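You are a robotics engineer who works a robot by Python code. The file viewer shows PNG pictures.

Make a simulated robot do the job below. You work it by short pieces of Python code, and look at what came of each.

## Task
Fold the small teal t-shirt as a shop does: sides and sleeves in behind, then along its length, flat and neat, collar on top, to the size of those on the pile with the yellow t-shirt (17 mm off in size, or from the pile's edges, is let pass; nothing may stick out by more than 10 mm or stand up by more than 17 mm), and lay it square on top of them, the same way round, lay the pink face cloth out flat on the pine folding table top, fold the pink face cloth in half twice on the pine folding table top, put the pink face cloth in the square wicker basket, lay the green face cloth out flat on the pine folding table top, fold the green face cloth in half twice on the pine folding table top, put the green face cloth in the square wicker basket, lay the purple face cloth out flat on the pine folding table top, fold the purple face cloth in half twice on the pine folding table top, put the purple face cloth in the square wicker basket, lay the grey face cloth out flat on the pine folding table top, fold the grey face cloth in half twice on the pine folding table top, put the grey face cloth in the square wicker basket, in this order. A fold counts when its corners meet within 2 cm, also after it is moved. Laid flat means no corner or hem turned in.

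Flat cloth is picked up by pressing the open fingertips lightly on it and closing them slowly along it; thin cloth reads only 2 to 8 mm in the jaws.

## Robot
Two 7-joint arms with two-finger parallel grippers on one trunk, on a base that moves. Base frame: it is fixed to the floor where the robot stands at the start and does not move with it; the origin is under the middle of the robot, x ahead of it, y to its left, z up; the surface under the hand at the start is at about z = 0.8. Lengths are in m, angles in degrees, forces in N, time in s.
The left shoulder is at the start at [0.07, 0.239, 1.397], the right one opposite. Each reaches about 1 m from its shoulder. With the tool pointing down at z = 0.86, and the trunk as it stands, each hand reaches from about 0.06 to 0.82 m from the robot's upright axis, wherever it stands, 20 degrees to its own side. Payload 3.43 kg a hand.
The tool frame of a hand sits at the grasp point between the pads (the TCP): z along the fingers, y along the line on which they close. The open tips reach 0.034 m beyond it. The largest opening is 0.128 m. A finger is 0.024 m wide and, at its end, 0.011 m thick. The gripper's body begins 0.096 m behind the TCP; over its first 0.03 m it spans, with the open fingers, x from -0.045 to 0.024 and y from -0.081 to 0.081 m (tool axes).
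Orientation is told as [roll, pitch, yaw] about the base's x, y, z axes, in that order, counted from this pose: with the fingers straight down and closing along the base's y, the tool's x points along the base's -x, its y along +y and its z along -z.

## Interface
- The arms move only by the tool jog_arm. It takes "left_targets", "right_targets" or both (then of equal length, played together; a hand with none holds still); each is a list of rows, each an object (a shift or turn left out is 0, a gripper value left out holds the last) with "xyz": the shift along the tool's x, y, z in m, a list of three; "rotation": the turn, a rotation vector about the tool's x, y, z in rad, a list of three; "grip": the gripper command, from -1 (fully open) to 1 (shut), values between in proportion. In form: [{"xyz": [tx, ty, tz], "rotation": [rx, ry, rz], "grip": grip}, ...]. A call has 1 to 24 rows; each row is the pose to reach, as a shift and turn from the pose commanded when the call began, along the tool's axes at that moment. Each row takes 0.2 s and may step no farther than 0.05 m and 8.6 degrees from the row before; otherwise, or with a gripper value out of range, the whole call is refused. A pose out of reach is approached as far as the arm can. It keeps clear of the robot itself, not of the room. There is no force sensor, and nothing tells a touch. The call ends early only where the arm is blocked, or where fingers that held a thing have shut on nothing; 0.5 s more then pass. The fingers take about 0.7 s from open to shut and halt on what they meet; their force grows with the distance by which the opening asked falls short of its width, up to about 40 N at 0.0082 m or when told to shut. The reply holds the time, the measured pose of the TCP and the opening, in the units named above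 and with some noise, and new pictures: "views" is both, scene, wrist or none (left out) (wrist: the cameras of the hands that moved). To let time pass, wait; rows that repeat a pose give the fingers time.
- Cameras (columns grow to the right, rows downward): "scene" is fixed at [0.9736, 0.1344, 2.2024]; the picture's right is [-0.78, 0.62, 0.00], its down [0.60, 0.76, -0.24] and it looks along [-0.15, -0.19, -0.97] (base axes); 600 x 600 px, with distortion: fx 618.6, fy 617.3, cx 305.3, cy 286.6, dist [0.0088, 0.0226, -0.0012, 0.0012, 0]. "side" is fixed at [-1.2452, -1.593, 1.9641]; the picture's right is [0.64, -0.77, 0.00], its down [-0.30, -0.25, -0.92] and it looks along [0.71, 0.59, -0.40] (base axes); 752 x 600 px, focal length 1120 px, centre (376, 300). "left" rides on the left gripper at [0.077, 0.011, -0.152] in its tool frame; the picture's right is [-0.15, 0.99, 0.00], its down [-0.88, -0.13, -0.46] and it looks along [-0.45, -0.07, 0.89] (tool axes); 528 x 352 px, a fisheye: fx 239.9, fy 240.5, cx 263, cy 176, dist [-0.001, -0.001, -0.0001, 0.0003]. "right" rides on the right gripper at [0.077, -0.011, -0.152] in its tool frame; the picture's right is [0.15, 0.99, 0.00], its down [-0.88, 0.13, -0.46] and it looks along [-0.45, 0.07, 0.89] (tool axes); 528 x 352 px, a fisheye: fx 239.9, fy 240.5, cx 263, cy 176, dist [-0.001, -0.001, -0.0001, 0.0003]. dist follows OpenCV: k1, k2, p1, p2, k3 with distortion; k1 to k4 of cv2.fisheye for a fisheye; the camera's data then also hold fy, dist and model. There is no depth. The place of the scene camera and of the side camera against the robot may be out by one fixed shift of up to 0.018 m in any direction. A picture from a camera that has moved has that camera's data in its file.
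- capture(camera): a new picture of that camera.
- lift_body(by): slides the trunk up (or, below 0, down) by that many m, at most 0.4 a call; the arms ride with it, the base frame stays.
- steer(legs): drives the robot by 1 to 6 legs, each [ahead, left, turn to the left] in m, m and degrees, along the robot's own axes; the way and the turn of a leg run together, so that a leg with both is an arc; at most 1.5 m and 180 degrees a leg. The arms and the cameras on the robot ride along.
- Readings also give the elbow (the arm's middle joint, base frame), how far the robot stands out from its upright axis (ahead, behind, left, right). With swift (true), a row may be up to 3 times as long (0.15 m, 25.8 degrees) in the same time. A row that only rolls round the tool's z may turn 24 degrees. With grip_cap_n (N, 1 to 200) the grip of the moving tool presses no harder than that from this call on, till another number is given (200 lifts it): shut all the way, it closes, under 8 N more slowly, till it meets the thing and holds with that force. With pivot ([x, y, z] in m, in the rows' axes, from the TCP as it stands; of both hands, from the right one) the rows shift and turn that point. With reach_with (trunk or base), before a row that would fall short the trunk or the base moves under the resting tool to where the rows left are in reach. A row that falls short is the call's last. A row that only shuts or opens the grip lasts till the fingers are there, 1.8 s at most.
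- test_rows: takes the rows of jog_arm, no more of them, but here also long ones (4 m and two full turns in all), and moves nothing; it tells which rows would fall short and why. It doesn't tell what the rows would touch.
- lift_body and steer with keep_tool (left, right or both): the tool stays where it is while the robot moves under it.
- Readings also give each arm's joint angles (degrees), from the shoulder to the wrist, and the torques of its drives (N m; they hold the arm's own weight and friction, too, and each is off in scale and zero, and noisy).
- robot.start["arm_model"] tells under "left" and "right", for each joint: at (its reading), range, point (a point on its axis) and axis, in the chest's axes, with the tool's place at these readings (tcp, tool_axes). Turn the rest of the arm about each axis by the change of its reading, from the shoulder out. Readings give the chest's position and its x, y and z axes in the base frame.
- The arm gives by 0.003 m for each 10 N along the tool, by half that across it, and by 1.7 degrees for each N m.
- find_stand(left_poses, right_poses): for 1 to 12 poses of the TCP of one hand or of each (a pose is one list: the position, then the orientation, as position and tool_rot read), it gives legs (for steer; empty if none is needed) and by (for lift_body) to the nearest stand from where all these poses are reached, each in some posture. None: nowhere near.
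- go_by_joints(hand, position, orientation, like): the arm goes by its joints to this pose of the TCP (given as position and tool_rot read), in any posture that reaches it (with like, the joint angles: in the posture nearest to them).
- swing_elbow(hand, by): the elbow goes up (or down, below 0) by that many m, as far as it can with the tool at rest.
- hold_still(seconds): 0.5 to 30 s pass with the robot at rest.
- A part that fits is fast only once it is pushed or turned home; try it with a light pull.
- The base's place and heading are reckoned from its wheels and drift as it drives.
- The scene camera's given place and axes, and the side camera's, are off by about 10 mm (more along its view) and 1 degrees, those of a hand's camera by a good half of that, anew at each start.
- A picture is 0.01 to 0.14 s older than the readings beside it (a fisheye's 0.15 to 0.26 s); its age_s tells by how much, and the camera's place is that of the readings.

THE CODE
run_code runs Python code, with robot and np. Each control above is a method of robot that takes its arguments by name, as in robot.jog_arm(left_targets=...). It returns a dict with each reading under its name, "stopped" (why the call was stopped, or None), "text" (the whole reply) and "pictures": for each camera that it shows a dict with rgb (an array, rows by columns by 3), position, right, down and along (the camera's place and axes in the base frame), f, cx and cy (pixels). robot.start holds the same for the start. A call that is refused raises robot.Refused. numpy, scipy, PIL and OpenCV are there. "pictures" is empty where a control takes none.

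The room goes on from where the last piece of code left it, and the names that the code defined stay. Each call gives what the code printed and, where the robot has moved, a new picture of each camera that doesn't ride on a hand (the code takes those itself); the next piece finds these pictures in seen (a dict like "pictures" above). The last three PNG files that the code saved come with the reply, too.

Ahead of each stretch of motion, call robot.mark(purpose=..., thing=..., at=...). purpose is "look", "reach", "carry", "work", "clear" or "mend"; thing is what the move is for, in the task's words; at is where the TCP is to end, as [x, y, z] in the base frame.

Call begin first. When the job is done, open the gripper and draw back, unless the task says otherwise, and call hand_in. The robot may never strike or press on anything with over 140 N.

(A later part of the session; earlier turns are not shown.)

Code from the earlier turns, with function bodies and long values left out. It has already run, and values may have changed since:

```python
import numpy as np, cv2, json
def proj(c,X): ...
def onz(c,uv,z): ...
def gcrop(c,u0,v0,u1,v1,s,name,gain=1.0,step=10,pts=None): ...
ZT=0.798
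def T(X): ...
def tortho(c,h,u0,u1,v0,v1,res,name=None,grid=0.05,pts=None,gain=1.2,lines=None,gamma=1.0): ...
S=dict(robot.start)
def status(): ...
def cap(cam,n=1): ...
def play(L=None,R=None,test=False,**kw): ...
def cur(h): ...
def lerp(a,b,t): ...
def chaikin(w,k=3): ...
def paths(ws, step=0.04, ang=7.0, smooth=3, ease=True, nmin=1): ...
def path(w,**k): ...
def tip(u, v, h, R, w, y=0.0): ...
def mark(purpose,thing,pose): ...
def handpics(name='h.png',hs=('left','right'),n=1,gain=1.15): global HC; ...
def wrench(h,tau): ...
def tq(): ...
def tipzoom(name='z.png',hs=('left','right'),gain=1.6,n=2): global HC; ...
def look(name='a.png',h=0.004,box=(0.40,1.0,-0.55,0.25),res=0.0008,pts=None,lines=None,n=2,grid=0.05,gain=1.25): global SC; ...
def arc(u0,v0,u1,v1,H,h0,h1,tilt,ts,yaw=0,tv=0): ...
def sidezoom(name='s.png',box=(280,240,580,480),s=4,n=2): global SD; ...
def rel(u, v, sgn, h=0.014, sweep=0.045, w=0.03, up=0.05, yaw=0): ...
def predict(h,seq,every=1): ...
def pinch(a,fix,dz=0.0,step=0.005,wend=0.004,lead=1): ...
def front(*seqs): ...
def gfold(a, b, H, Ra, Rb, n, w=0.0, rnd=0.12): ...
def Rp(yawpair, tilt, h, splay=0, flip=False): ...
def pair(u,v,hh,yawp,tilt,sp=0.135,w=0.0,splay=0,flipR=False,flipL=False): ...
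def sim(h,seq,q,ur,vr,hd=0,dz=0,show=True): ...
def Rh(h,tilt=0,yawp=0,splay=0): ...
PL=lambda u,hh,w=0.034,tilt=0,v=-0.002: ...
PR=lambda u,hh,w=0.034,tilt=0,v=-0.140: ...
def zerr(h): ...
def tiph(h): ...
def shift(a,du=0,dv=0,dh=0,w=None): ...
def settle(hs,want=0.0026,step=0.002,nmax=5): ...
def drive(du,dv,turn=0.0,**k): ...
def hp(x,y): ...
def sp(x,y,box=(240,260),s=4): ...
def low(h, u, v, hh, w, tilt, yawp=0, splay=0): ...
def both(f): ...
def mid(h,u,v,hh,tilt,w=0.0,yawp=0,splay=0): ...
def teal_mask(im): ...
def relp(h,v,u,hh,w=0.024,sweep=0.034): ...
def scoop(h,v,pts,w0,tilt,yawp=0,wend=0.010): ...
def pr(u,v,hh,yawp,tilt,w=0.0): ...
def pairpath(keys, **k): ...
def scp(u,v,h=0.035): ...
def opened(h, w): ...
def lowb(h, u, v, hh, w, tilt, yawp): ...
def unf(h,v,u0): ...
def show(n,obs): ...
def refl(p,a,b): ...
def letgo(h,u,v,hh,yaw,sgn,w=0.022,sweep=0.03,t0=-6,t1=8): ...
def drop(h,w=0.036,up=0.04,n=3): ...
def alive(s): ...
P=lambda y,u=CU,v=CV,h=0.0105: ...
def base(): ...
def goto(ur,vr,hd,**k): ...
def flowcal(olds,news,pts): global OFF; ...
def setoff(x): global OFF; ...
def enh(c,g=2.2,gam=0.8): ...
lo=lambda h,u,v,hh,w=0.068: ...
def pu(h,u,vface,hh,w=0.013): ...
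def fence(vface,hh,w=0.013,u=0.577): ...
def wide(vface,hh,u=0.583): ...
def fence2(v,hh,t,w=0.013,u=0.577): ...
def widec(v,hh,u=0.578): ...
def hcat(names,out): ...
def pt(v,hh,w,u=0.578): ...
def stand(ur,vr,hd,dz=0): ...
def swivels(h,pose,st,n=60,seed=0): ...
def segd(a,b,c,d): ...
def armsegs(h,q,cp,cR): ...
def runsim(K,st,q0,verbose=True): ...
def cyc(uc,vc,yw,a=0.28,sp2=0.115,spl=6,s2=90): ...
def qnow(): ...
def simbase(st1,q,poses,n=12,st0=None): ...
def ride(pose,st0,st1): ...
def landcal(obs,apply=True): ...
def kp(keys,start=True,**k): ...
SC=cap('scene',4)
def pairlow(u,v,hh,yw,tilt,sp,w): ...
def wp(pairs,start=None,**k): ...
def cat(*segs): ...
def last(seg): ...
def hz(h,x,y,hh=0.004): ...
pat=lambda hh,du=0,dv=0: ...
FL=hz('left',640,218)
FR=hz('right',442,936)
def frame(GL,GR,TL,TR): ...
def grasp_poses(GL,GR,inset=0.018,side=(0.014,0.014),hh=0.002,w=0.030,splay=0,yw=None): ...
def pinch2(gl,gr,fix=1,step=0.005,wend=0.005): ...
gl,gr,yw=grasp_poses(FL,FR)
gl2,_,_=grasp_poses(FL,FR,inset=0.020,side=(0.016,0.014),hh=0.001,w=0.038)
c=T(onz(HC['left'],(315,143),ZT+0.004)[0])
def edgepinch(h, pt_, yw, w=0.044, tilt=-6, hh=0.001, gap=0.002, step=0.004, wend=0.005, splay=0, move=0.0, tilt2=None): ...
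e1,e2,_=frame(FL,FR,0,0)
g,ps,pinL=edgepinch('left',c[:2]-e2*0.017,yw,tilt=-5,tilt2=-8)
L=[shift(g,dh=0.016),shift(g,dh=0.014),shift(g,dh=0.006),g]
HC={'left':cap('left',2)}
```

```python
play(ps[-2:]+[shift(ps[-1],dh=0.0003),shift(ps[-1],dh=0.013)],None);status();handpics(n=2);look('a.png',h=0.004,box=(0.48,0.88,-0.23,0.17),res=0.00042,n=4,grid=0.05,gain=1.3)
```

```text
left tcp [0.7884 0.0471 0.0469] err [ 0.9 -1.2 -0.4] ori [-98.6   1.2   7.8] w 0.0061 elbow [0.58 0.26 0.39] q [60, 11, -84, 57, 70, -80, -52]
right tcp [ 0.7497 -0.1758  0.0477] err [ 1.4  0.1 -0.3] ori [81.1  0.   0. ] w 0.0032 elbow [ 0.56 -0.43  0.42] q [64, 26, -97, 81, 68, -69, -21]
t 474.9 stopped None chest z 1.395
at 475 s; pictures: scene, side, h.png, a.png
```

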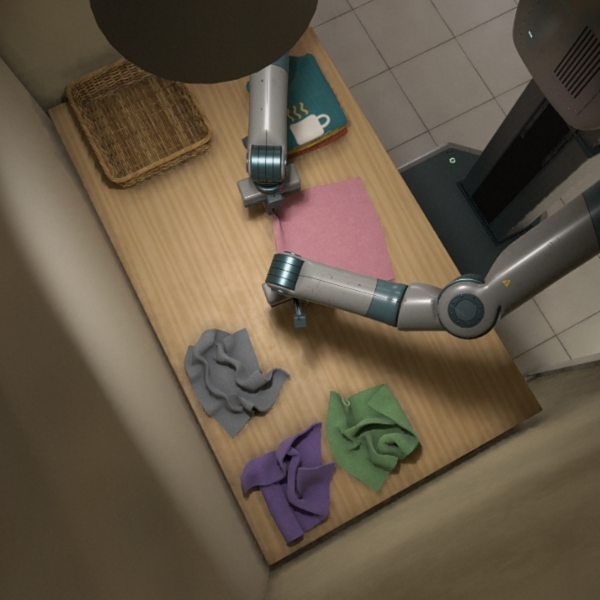

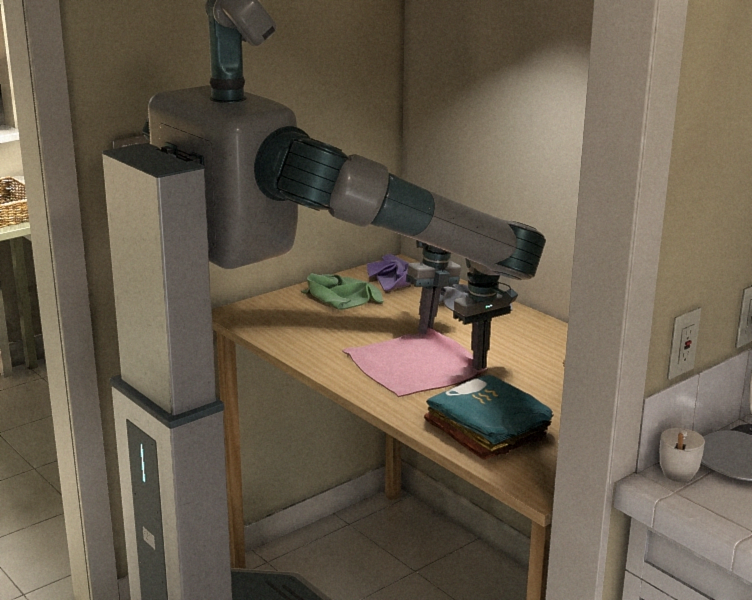

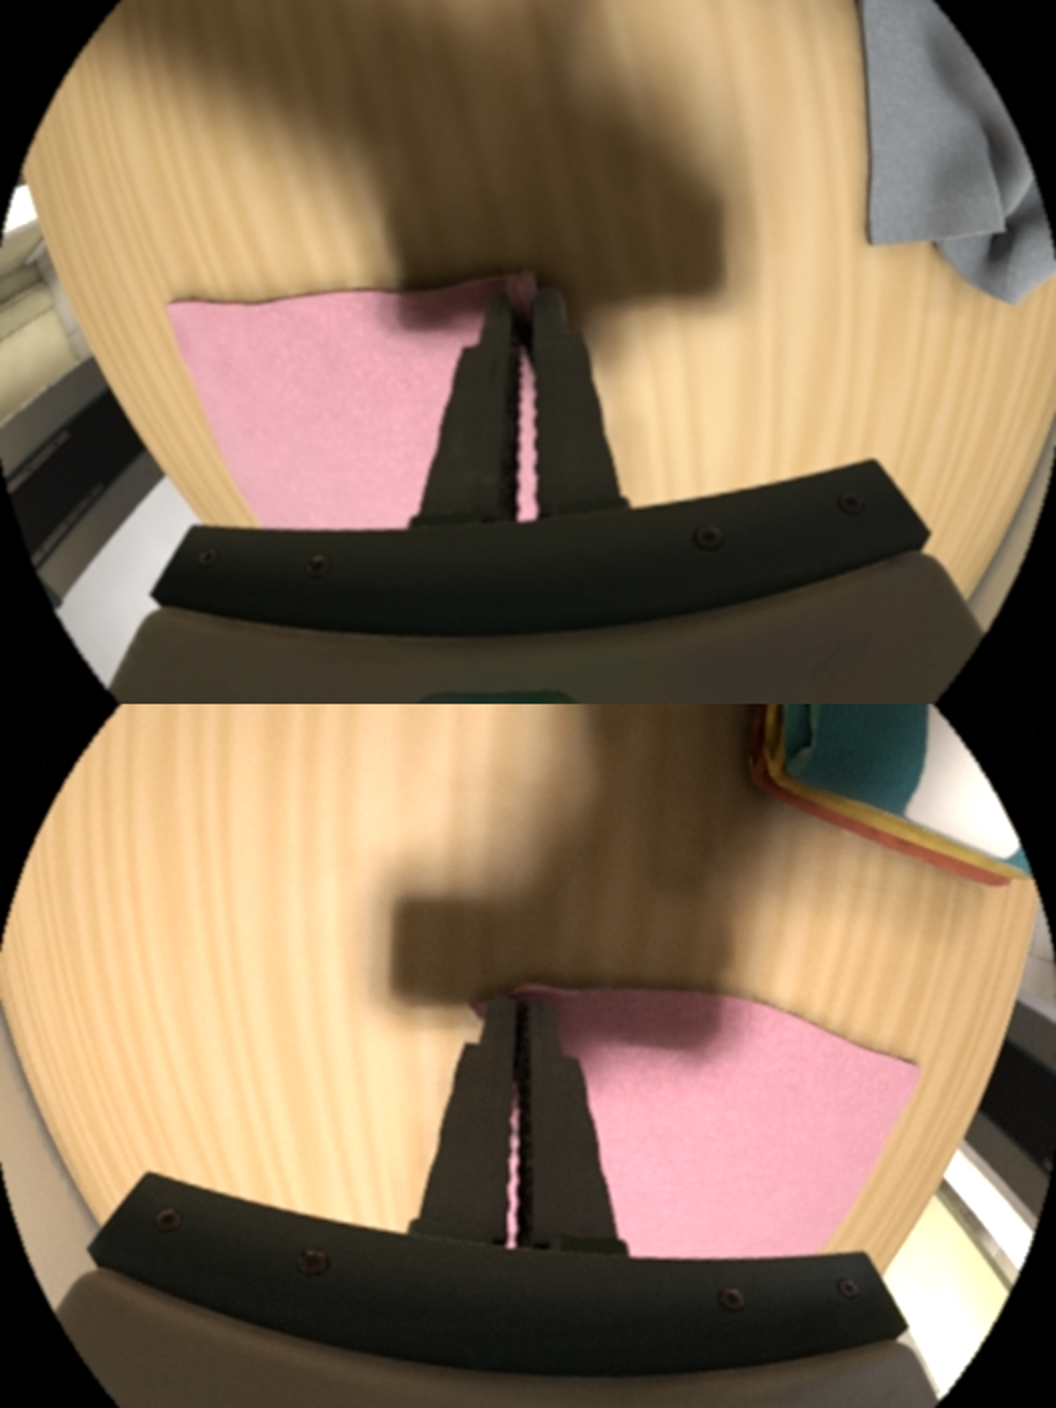

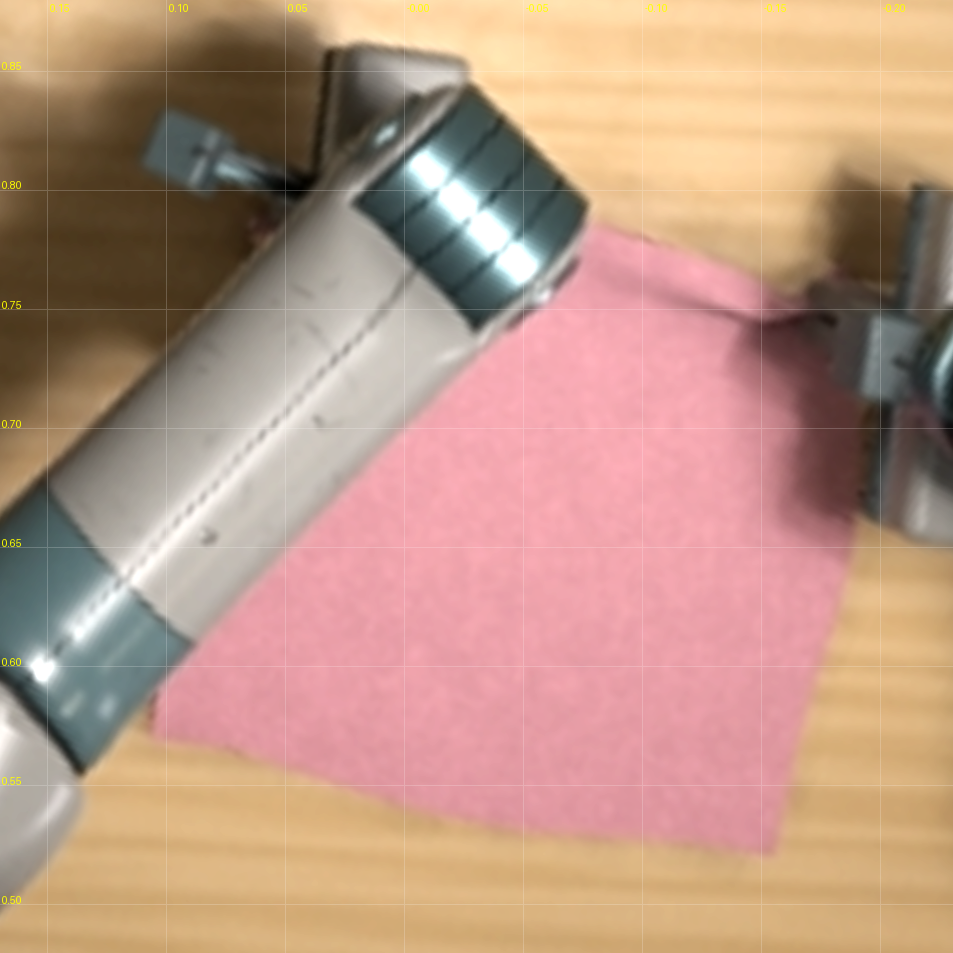

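```python
NL=hz('left',165,303);NR=hz('right',920,1066);print(NL,NR)
NL=(NL+np.array([0.571,0.106,0.004]))/2;NR=(NR+np.array([0.521,-0.157,0.004]))/2
def tipof(p): return T(p[0]+p[1][:,2]*0.034)
def foldpath(TL,TR,dl,dr,sl,sr,hend=0.014,tilt=32,H=None,n=13,splay=0,rnd=0.25):
    e1,e2,y=frame(TL,TR,0,0);out=[]
    tg={'left':TL[:2]+e1*dl-e2*sl,'right':TR[:2]+e1*dr+e2*sr}
    for h in('left','right'):
        a=tipof(cur(h));b=np.array([*tg[h],hend]);D=np.linalg.norm((a-b)[:2]);HH=H or D/2-0.012
        s=gfold(a,b,HH,cur(h)[1],Rh(h,tilt,y,splay),n,rnd=rnd)
        s.insert(-1,lerp(s[-2],s[-1],0.62));out.append(s)
    print('yaw',round(y,1),'targets',tg,'H',round(HH,3));return out,y
(L,R),y1=foldpath(NL,NR,0.036,0.027,0.016,0.014)
E=predict('left',L);predict('right',R);r=play(L,R,test=True)
if 'every row is in reach' in r['text'] and E[:,1].max()<0.468:
    mark('work','pink face cloth',L[-1]);play(L,R);status();handpics(n=2);look('a.png',h=0.006,box=(0.48,0.76,-0.22,0.16),res=0.00035,n=4,grid=0.02,gain=1.3)
```

```text
[0.56852794 0.109377   0.004     ] [ 0.51830823 -0.15267745  0.004     ]
yaw -10.8 targets {'left': array([0.60212572, 0.08522259]), 'right': array([ 0.54880017, -0.14614922])} H 0.089
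left elbow v range 0.29 0.44 h min 0.32 end [0.45 0.44 0.32] q [41, 36, -97, 120, 5, -77, -4] res 0.0
right elbow v range -0.48 -0.43 h min 0.33 end [ 0.5  -0.43  0.33] q [49, 27, -114, 123, 8, -96, 31] res 0.0
test 14 rows: every row is in reach
left tcp [0.5849 0.0879 0.0433] err [ 0.4 -0.7  0.5] ori [-99.   -5.9 -31.3] w 0.0061 elbow [0.44 0.44 0.32] q [40, 36, -96, 120, 5, -78, -4]
right tcp [ 0.532  -0.1409  0.044 ] err [0.9 1.8 1.2] ori [ 80.8  -5.4 -31.8] w 0.0032 elbow [ 0.5  -0.43  0.33] q [49, 27, -114, 123, 7, -97, 31]
t 478.2 stopped None chest z 1.395
at 478 s; pictures: scene, side, h.png, a.png
```

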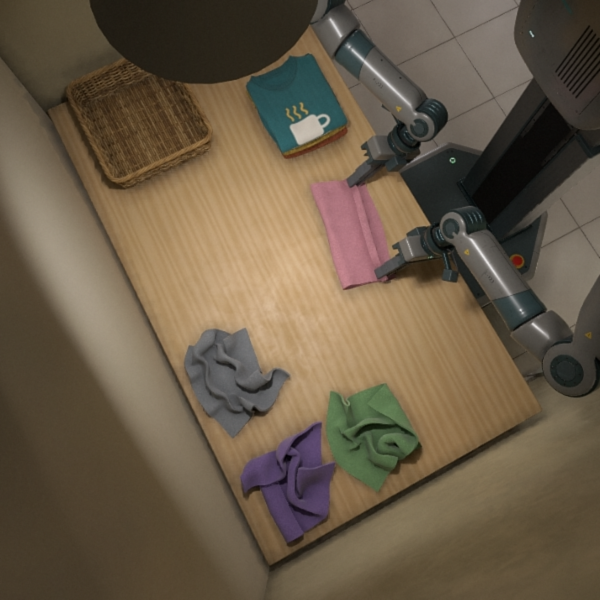

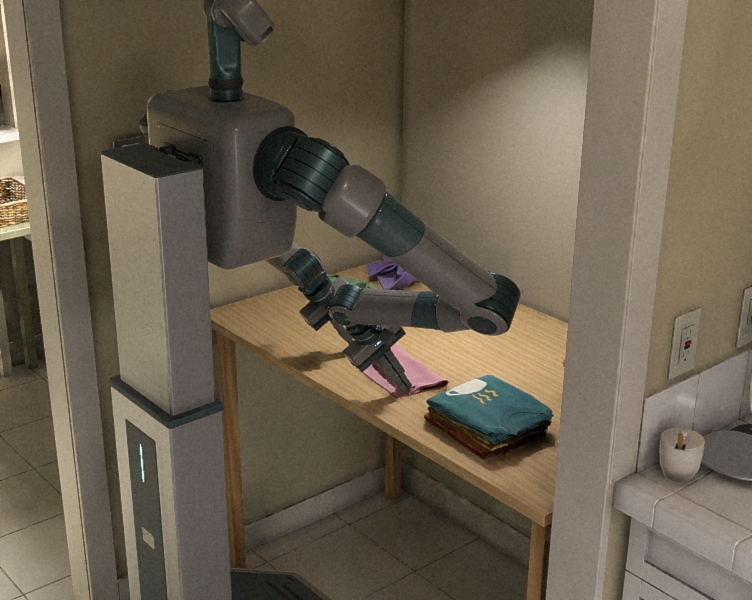

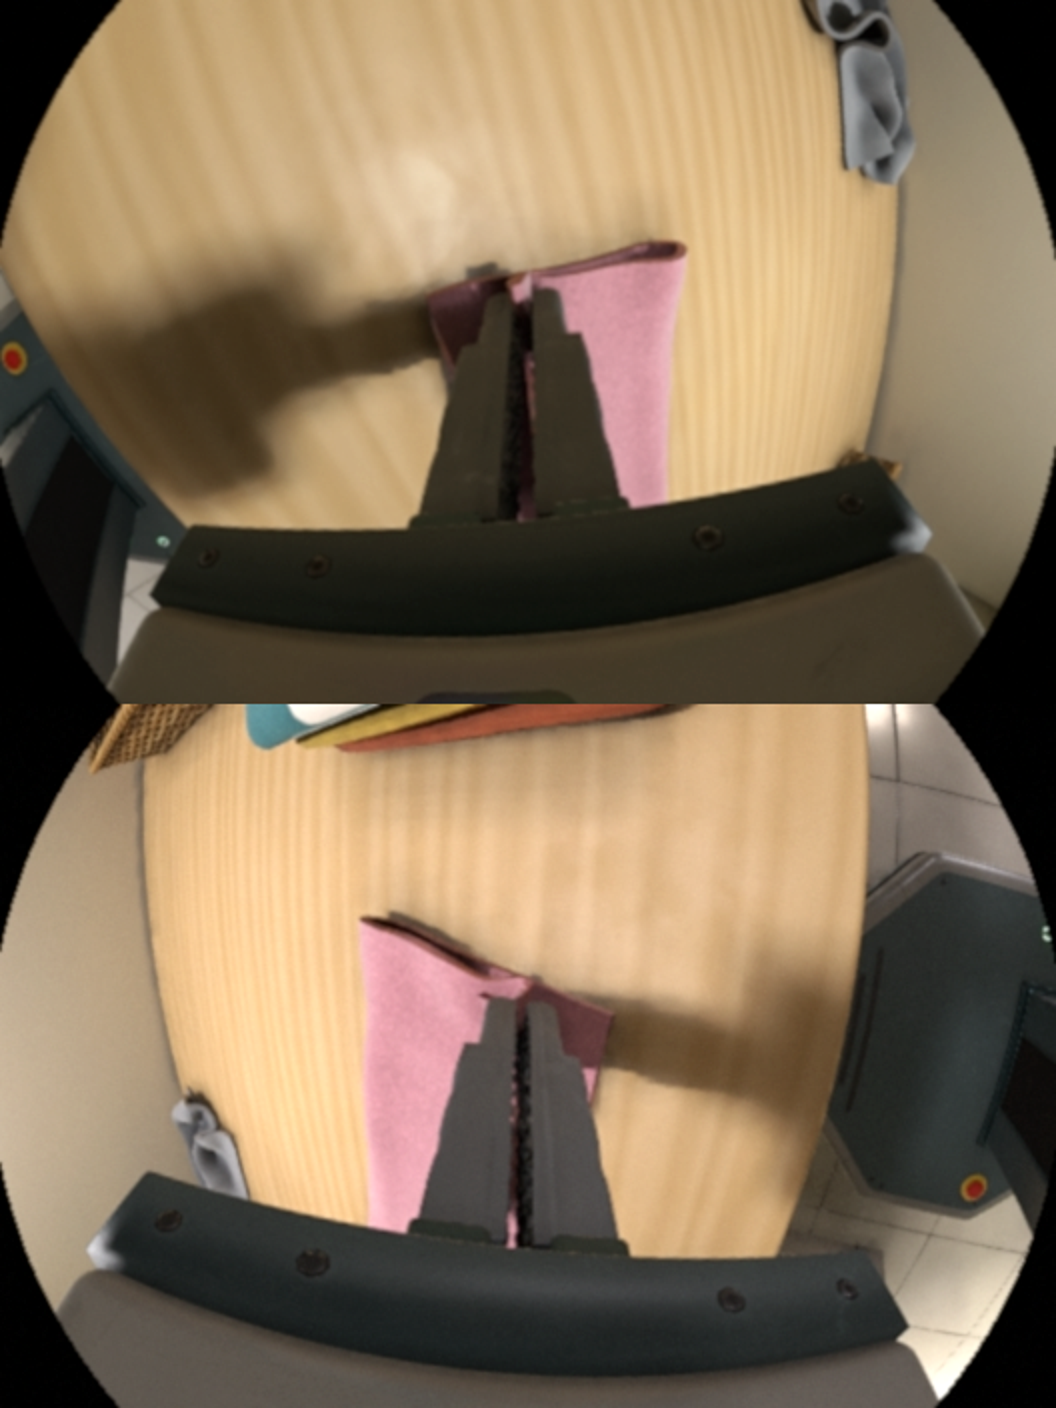

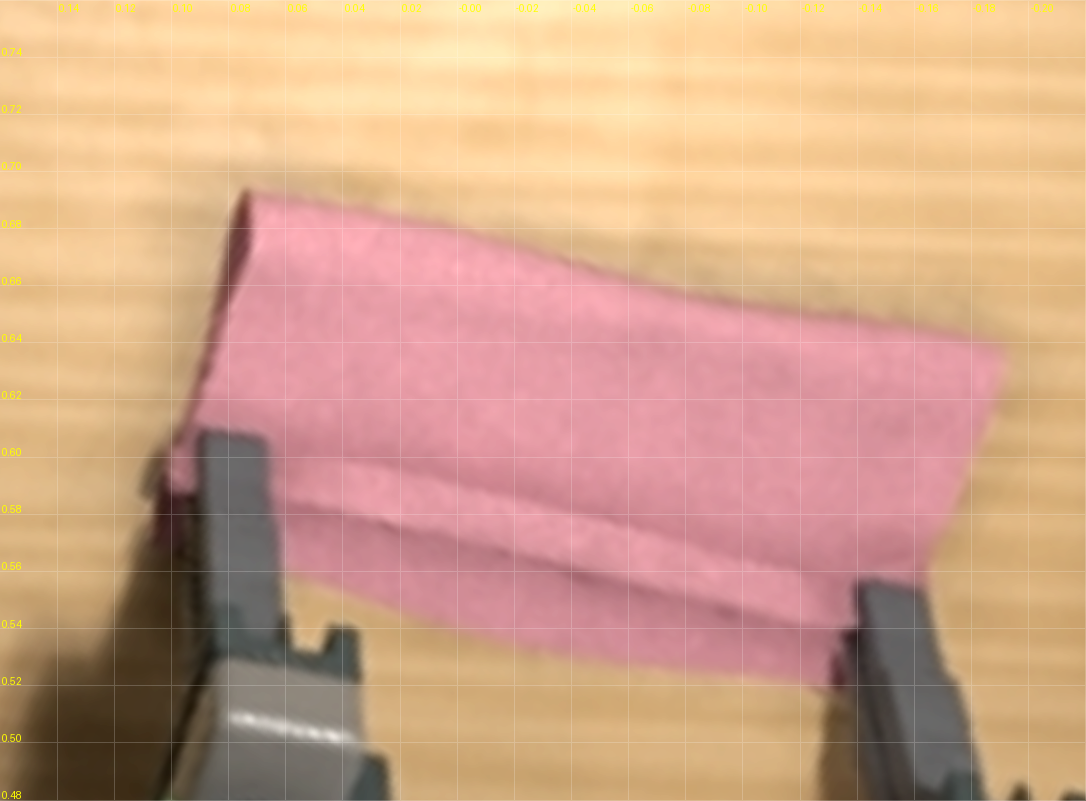

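```python
def release(tilt,y,w=0.040,back=0.036,up=0.022,out=0.006,splay=0,w0=0.005):
    e1=np.array([np.cos(np.radians(y)),np.sin(np.radians(y))]);e2=np.array([-e1[1],e1[0]]);res=[]
    for h,sg in(('left',1),('right',-1)):
        p,R,_=cur(h);t=T(p+R@np.array([0,-sg*w0/2,0.034]))
        P=lambda b,dh,o,ww: low(h,*(t[:2]-e1*b+e2*sg*o),t[2]+dh,ww,tilt,y,splay)
        res.append([P(0,0.001,0,0.016),P(0,0.002,0,0.030),P(0.001,0.003,0,w),P(0.004,0.004,0,w),P(back*0.5,0.004+up*0.25,out*0.5,w),P(back*0.9,up*0.8,out,w),P(back,up+0.02,out,w)])
    return res
s=release(32,y1);E=predict('left',s[0])
mark('clear','pink face cloth',s[0][-1]);play(*s);status();handpics(n=2);look('a.png',h=0.006,box=(0.48,0.76,-0.22,0.16),res=0.00035,n=4,grid=0.02,gain=1.3)
```

```text
left elbow v range 0.44 0.46 h min 0.32 end [0.44 0.46 0.33] q [42, 39, -96, 129, 7, -84, -5] res 0.0001
left tcp [0.5654 0.0988 0.0942] err [0.6 0.3 0.1] ori [-99.1  -5.7 -31.7] w 0.0397 elbow [0.44 0.46 0.33] q [42, 39, -95, 130, 6, -85, -5]
right tcp [ 0.5101 -0.144   0.094 ] err [ 0.9  0.7 -0.1] ori [ 80.8  -5.5 -31.6] w 0.0397 elbow [ 0.5  -0.44  0.34] q [50, 28, -113, 132, 9, -105, 31]
t 480.1 stopped None chest z 1.3955
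at 480 s; pictures: scene, side, h.png, a.png
```

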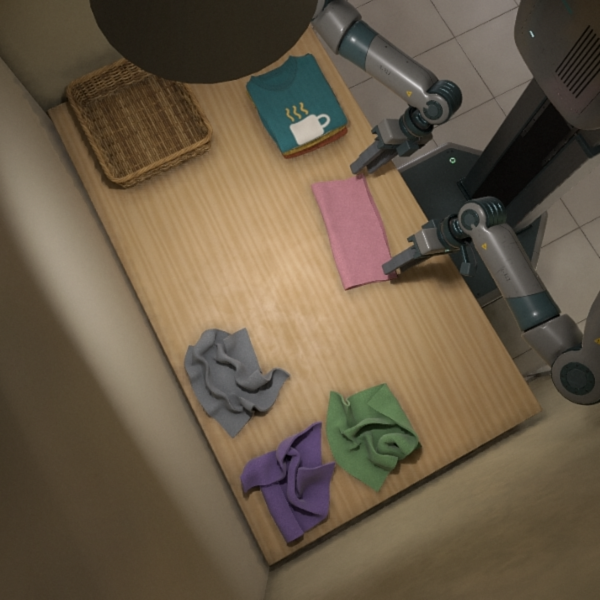

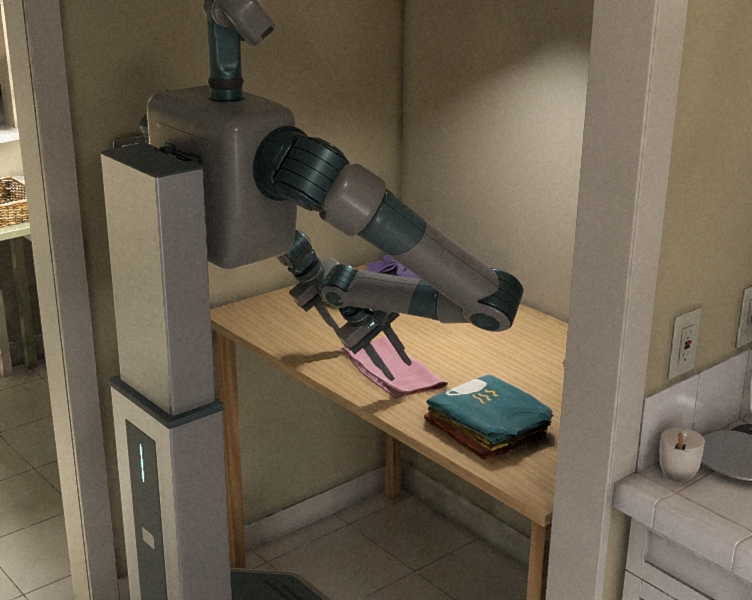

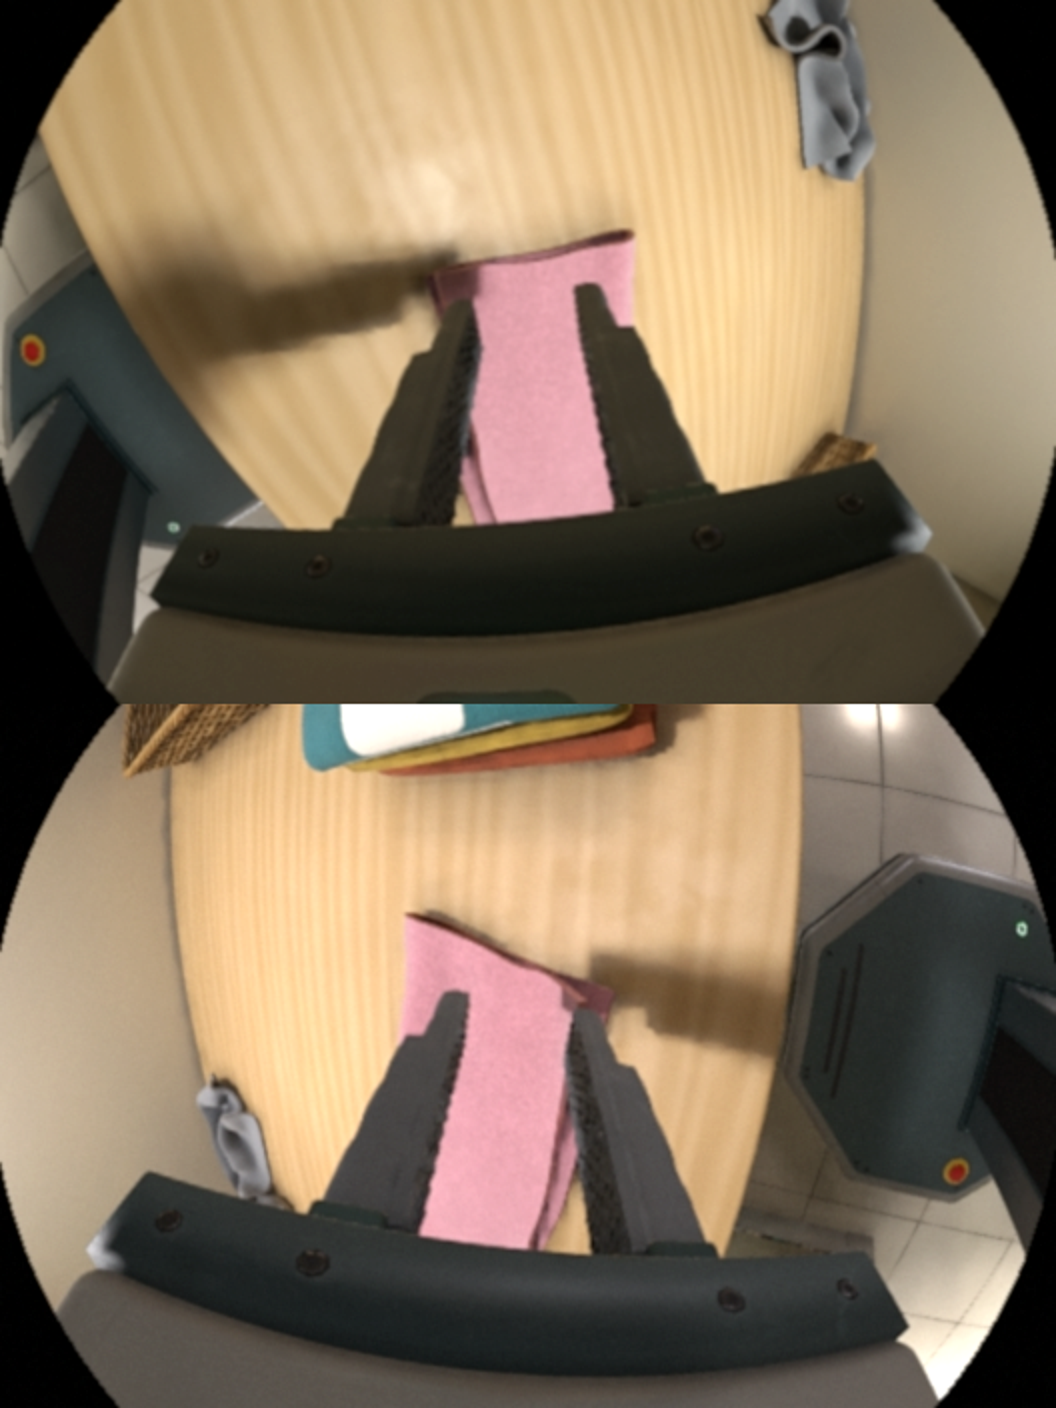

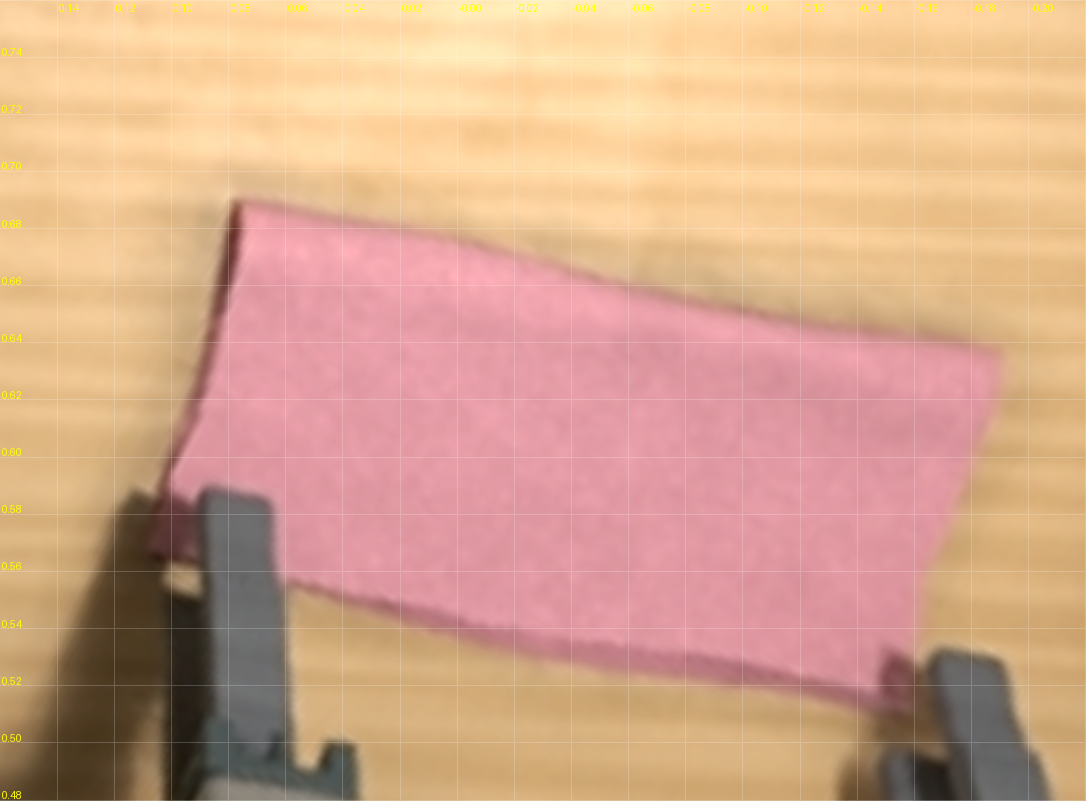

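```python
HC={h:cap(h,6) for h in('left','right')};SD=cap('side',8)
gcrop(HC['right'],255,115,325,185,13,'a.png',1.3,10);gcrop(HC['left'],200,110,270,180,13,'b.png',1.6,10);gcrop(SD,375,365,455,405,13,'s.png',1.3,5)
```

```text
at 480 s; pictures: a.png, b.png, s.png
```

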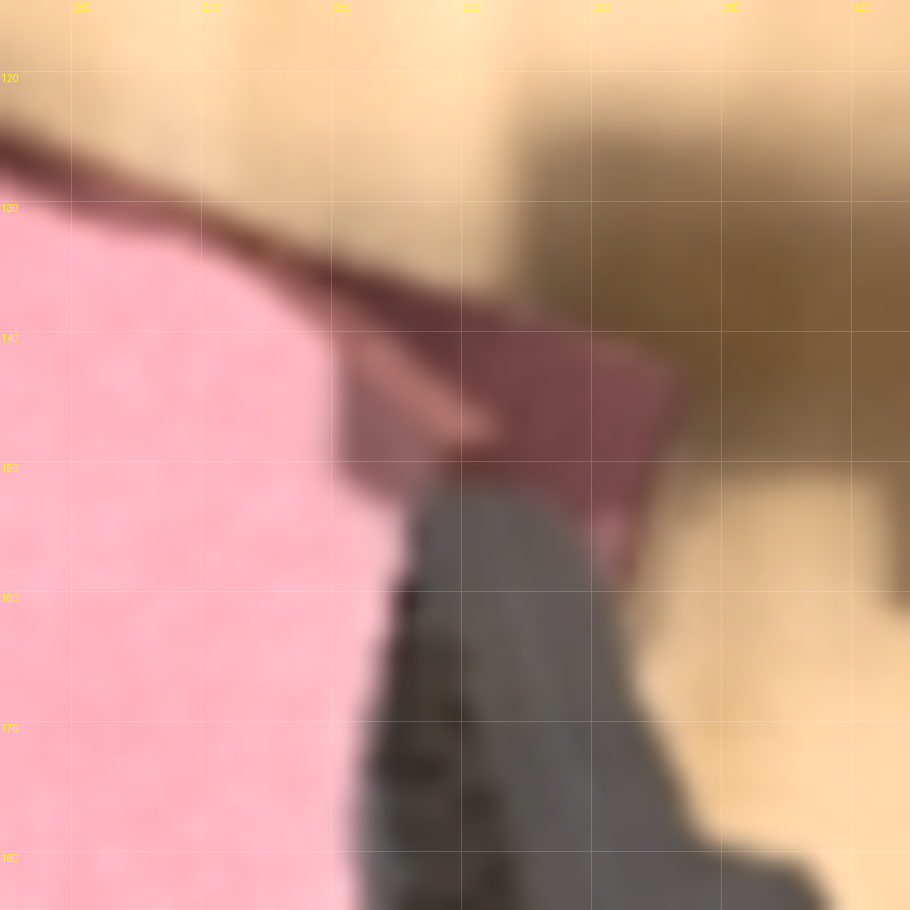

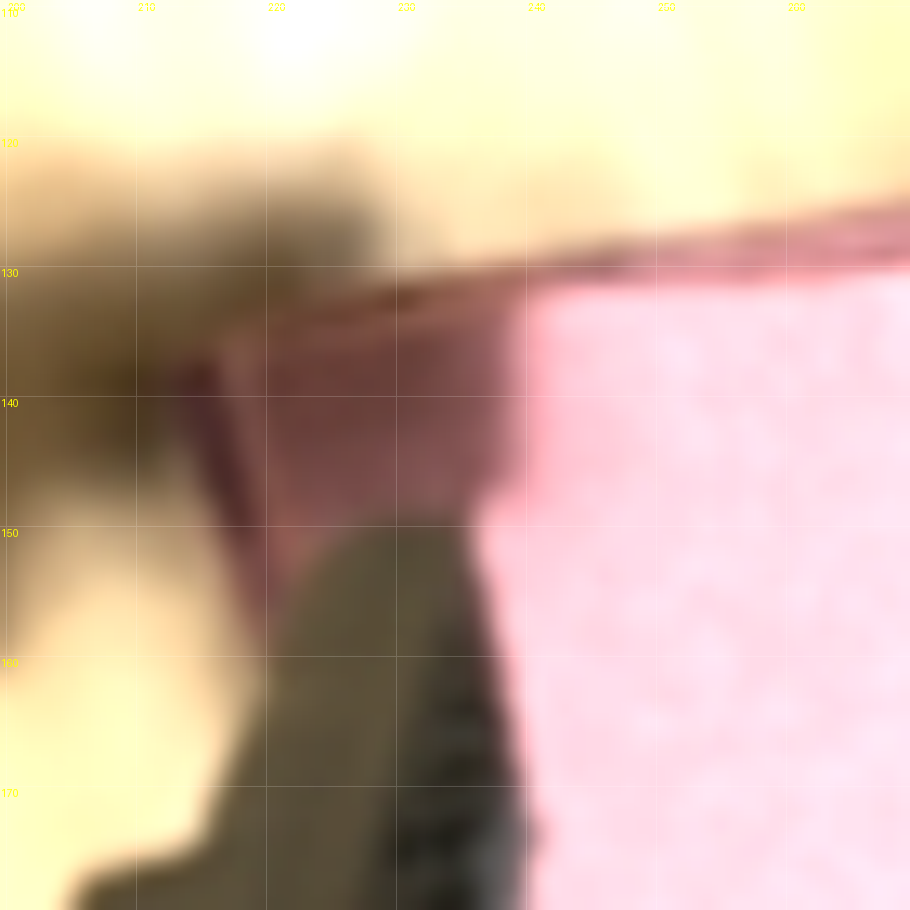

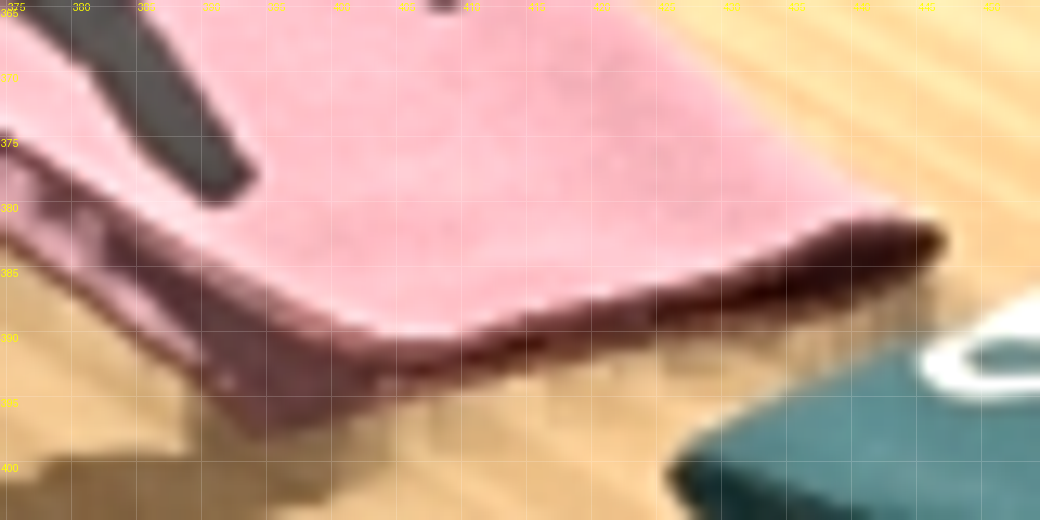

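```python
b=show('bottom NR',[(HC['right'],(307,143)),(SD,(394,398))])
for hh in (0.01,0.015,0.02,0.025,0.03):
    X=onz(HC['right'],(293,148),ZT+hh)[0];print(hh,T(X).round(4),proj(SD,X)[0].round(1),T(onz(SC,proj(SC,X)[0],ZT+0.006)[0]).round(3))
print('NL bottom',T(onz(HC['left'],(212.5,138),ZT+0.004)[0]),'top',T(onz(HC['left'],(217,136),ZT+0.009)[0]))
print('fold L',hz('left',634,234,0.009),'fold R',hz('right',405,913,0.009)); show('foldR',[(HC['right'],hp(405,913)),(SD,(447,383))])
tortho(SC,0.012,0.49,0.57,-0.19,-0.10,0.0001,'a.png',grid=0.01,gain=1.5)
```

```text
bottom NR [ 0.5105 -0.1523  0.0014] [0.0002 0.0002]
0.01 [ 0.5216 -0.1477  0.01  ] [396.6 392.3] [ 0.52  -0.149  0.006]
0.015 [ 0.5194 -0.1491  0.015 ] [396.3 390.8] [ 0.517 -0.152  0.006]
0.02 [ 0.5172 -0.1506  0.02  ] [396.  389.3] [ 0.513 -0.155  0.006]
0.025 [ 0.5149 -0.152   0.025 ] [395.7 387.9] [ 0.509 -0.158  0.006]
0.03 [ 0.5127 -0.1535  0.03  ] [395.3 386.4] [ 0.505 -0.161  0.006]
NL bottom [0.56561692 0.10961049 0.004     ] top [0.56932337 0.11090854 0.009     ]
fold L [0.69503541 0.07367098 0.009     ] fold R [ 0.64239632 -0.18691393  0.009     ]
foldR [ 0.6389 -0.187   0.011 ] [0.001 0.001]
at 480 s; pictures: a.png
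```

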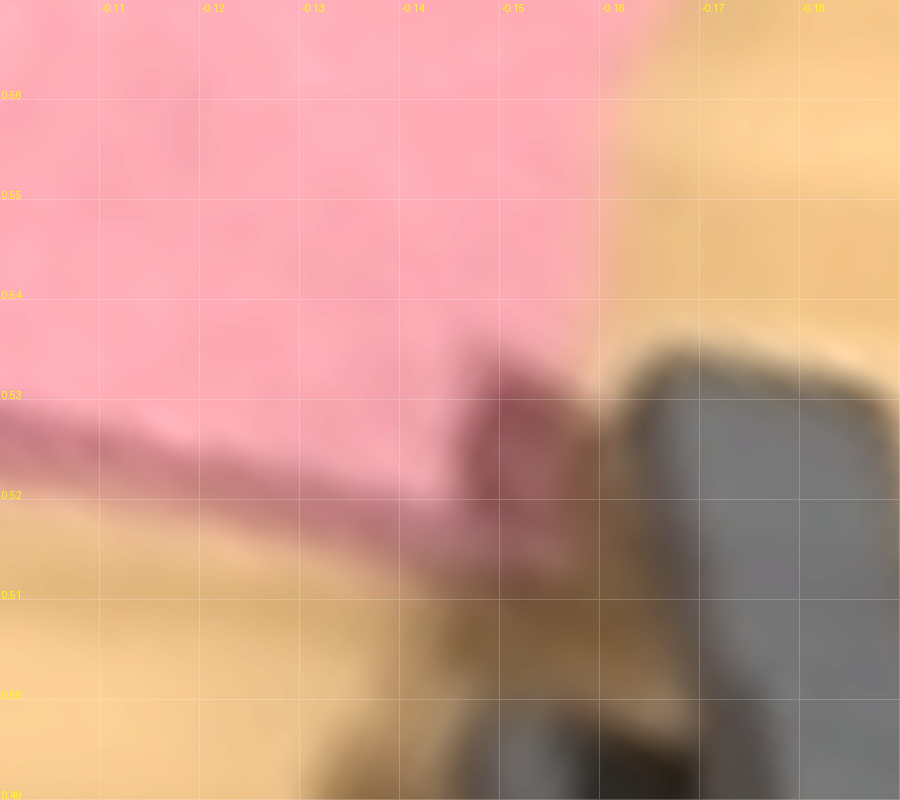

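```python
GLp=np.array([0.567,0.110,0]);GRp=np.array([0.692,0.0755,0]);TLp=np.array([0.512,-0.153,0]);TRp=np.array([0.640,-0.187,0])
e1,e2,y2=frame(GLp,GRp,0,0);print(y2)
SPL=5
gl,pl,pinl=edgepinch('left',GLp[:2]-e2*0.013,y2,w=0.048,tilt=-6,tilt2=-12,hh=0.005,gap=0.003,wend=0.009,splay=SPL)
gr,pr_,pinr=edgepinch('right',GRp[:2]+e2*0.015,y2,w=0.048,tilt=-6,tilt2=-12,hh=0.005,gap=0.003,wend=0.009,splay=SPL)
m=pair(0.585,0.02,0.095,30,10,0.18,w=0.046,splay=3)
s1=wp([m,(shift(gl,dh=0.085),shift(gr,dh=0.085)),(shift(gl,dh=0.045),shift(gr,dh=0.045))],step=0.04,ang=8)
s2=wp([(gl,gr)],start=last(s1),step=0.015)
tl=tip(*(TLp[:2]+e1*0.04-e2*0.013),0.02,Rh('left',30,y2,SPL),0);tr=tip(*(TRp[:2]+e1*0.04+e2*0.015),0.02,Rh('right',30,y2,SPL),0)
s3=[gfold(tipof(a),tipof(b),0.08,a[1],b[1],8) for a,b in((pl[-1],tl),(pr_[-1],tr))]
s4=[[shift(tl,du=-0.01,dv=-0.035,dh=0.04)],[shift(tr,du=-0.01,dv=-0.035,dh=0.04)]]
L,R=cat(s1,s2,[pl[::3],pr_[::3]],s3,s4);print(len(s1[0]),len(L))
for h,s in(('left',L),('right',R)): E=predict(h,s);print(E[::4].round(2).tolist())
r=play(L,R,test=True)
```

```text
74.57049495155108
14 32
left elbow v range 0.06 0.45 h min 0.24 end [0.51 0.06 0.34] q [51, -17, -102, 79, 46, -115, 84] res 0.0002
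[[0.44, 0.45, 0.33], [0.45, 0.43, 0.31], [0.43, 0.42, 0.29], [0.4, 0.41, 0.27], [0.39, 0.41, 0.26], [0.38, 0.41, 0.25], [0.42, 0.34, 0.24], [0.51, 0.19, 0.3]]
right elbow v range -0.57 -0.18 h min 0.35 end [ 0.49 -0.57  0.48] q [71, 48, -115, 107, 78, -29, -108] res 0.0002
[[0.51, -0.44, 0.35], [0.57, -0.43, 0.44], [0.61, -0.34, 0.49], [0.61, -0.21, 0.48], [0.6, -0.2, 0.45], [0.6, -0.19, 0.44], [0.62, -0.3, 0.48], [0.56, -0.48, 0.48]]
test 32 rows: every row is in reach
at 480 s; pictures: scene, side
```

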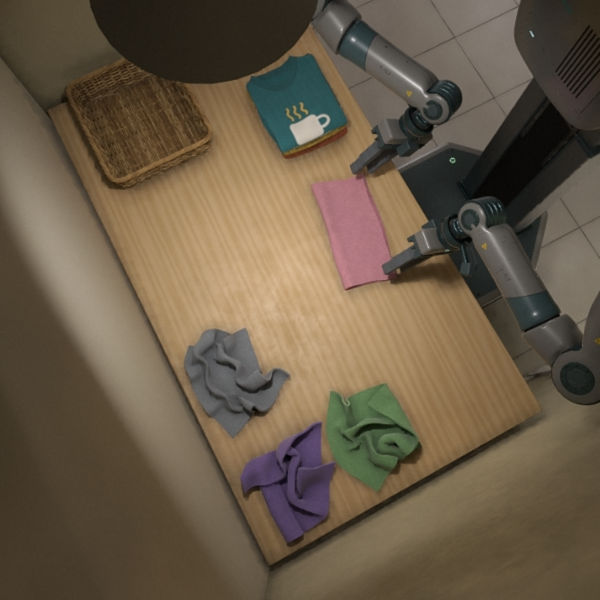

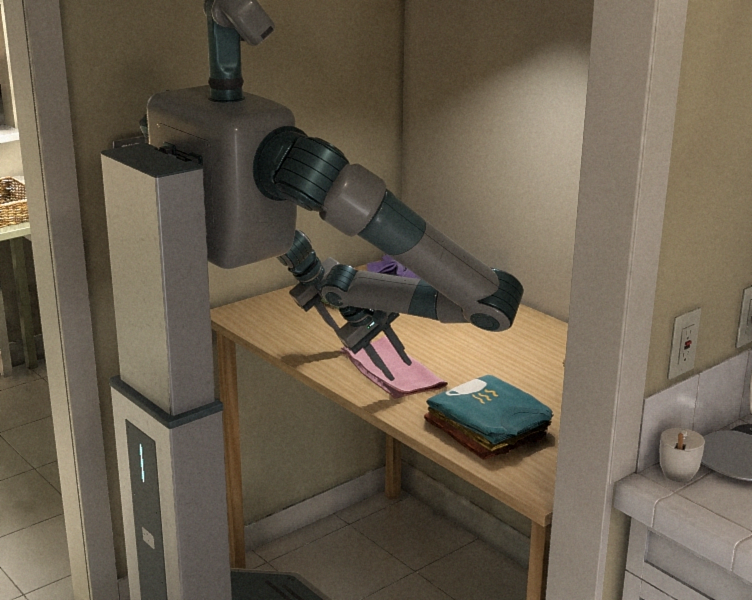

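```python
mark('reach','pink face cloth',gl);play(*s1);status();handpics(n=2)
for h,g in(('left',gl),('right',gr)):
    P=[g[0]+g[1]@np.array([x,y*0.024,0.034]) for y in(-1,1) for x in(-0.012,0.012)];print(h,(proj(HC[h],np.array(P))*2+[0.5,0.5+(704 if h=='right' else 0)]).round())
```

```text
left tcp [0.5729 0.0901 0.0813] err [ 0.9 -0.2  0.1] ori [-15.2  -7.1  -3.2] w 0.0487 elbow [0.39 0.41 0.26] q [27, 31, -58, 118, 40, -96, 49]
right tcp [0.6763 0.0623 0.0814] err [0.6 0.5 0.2] ori [163.9  -4.6   6.4] w 0.0487 elbow [ 0.61 -0.21  0.46] q [73, -3, -112, 71, 85, -71, -87]
t 484.2 stopped None chest z 1.3958
left [[491. 299.]
 [482. 254.]
 [586. 286.]
 [581. 239.]]
right [[ 454.  999.]
 [ 459.  952.]
 [ 550. 1013.]
 [ 559.  966.]]
at 484 s; pictures: scene, side, h.png
```

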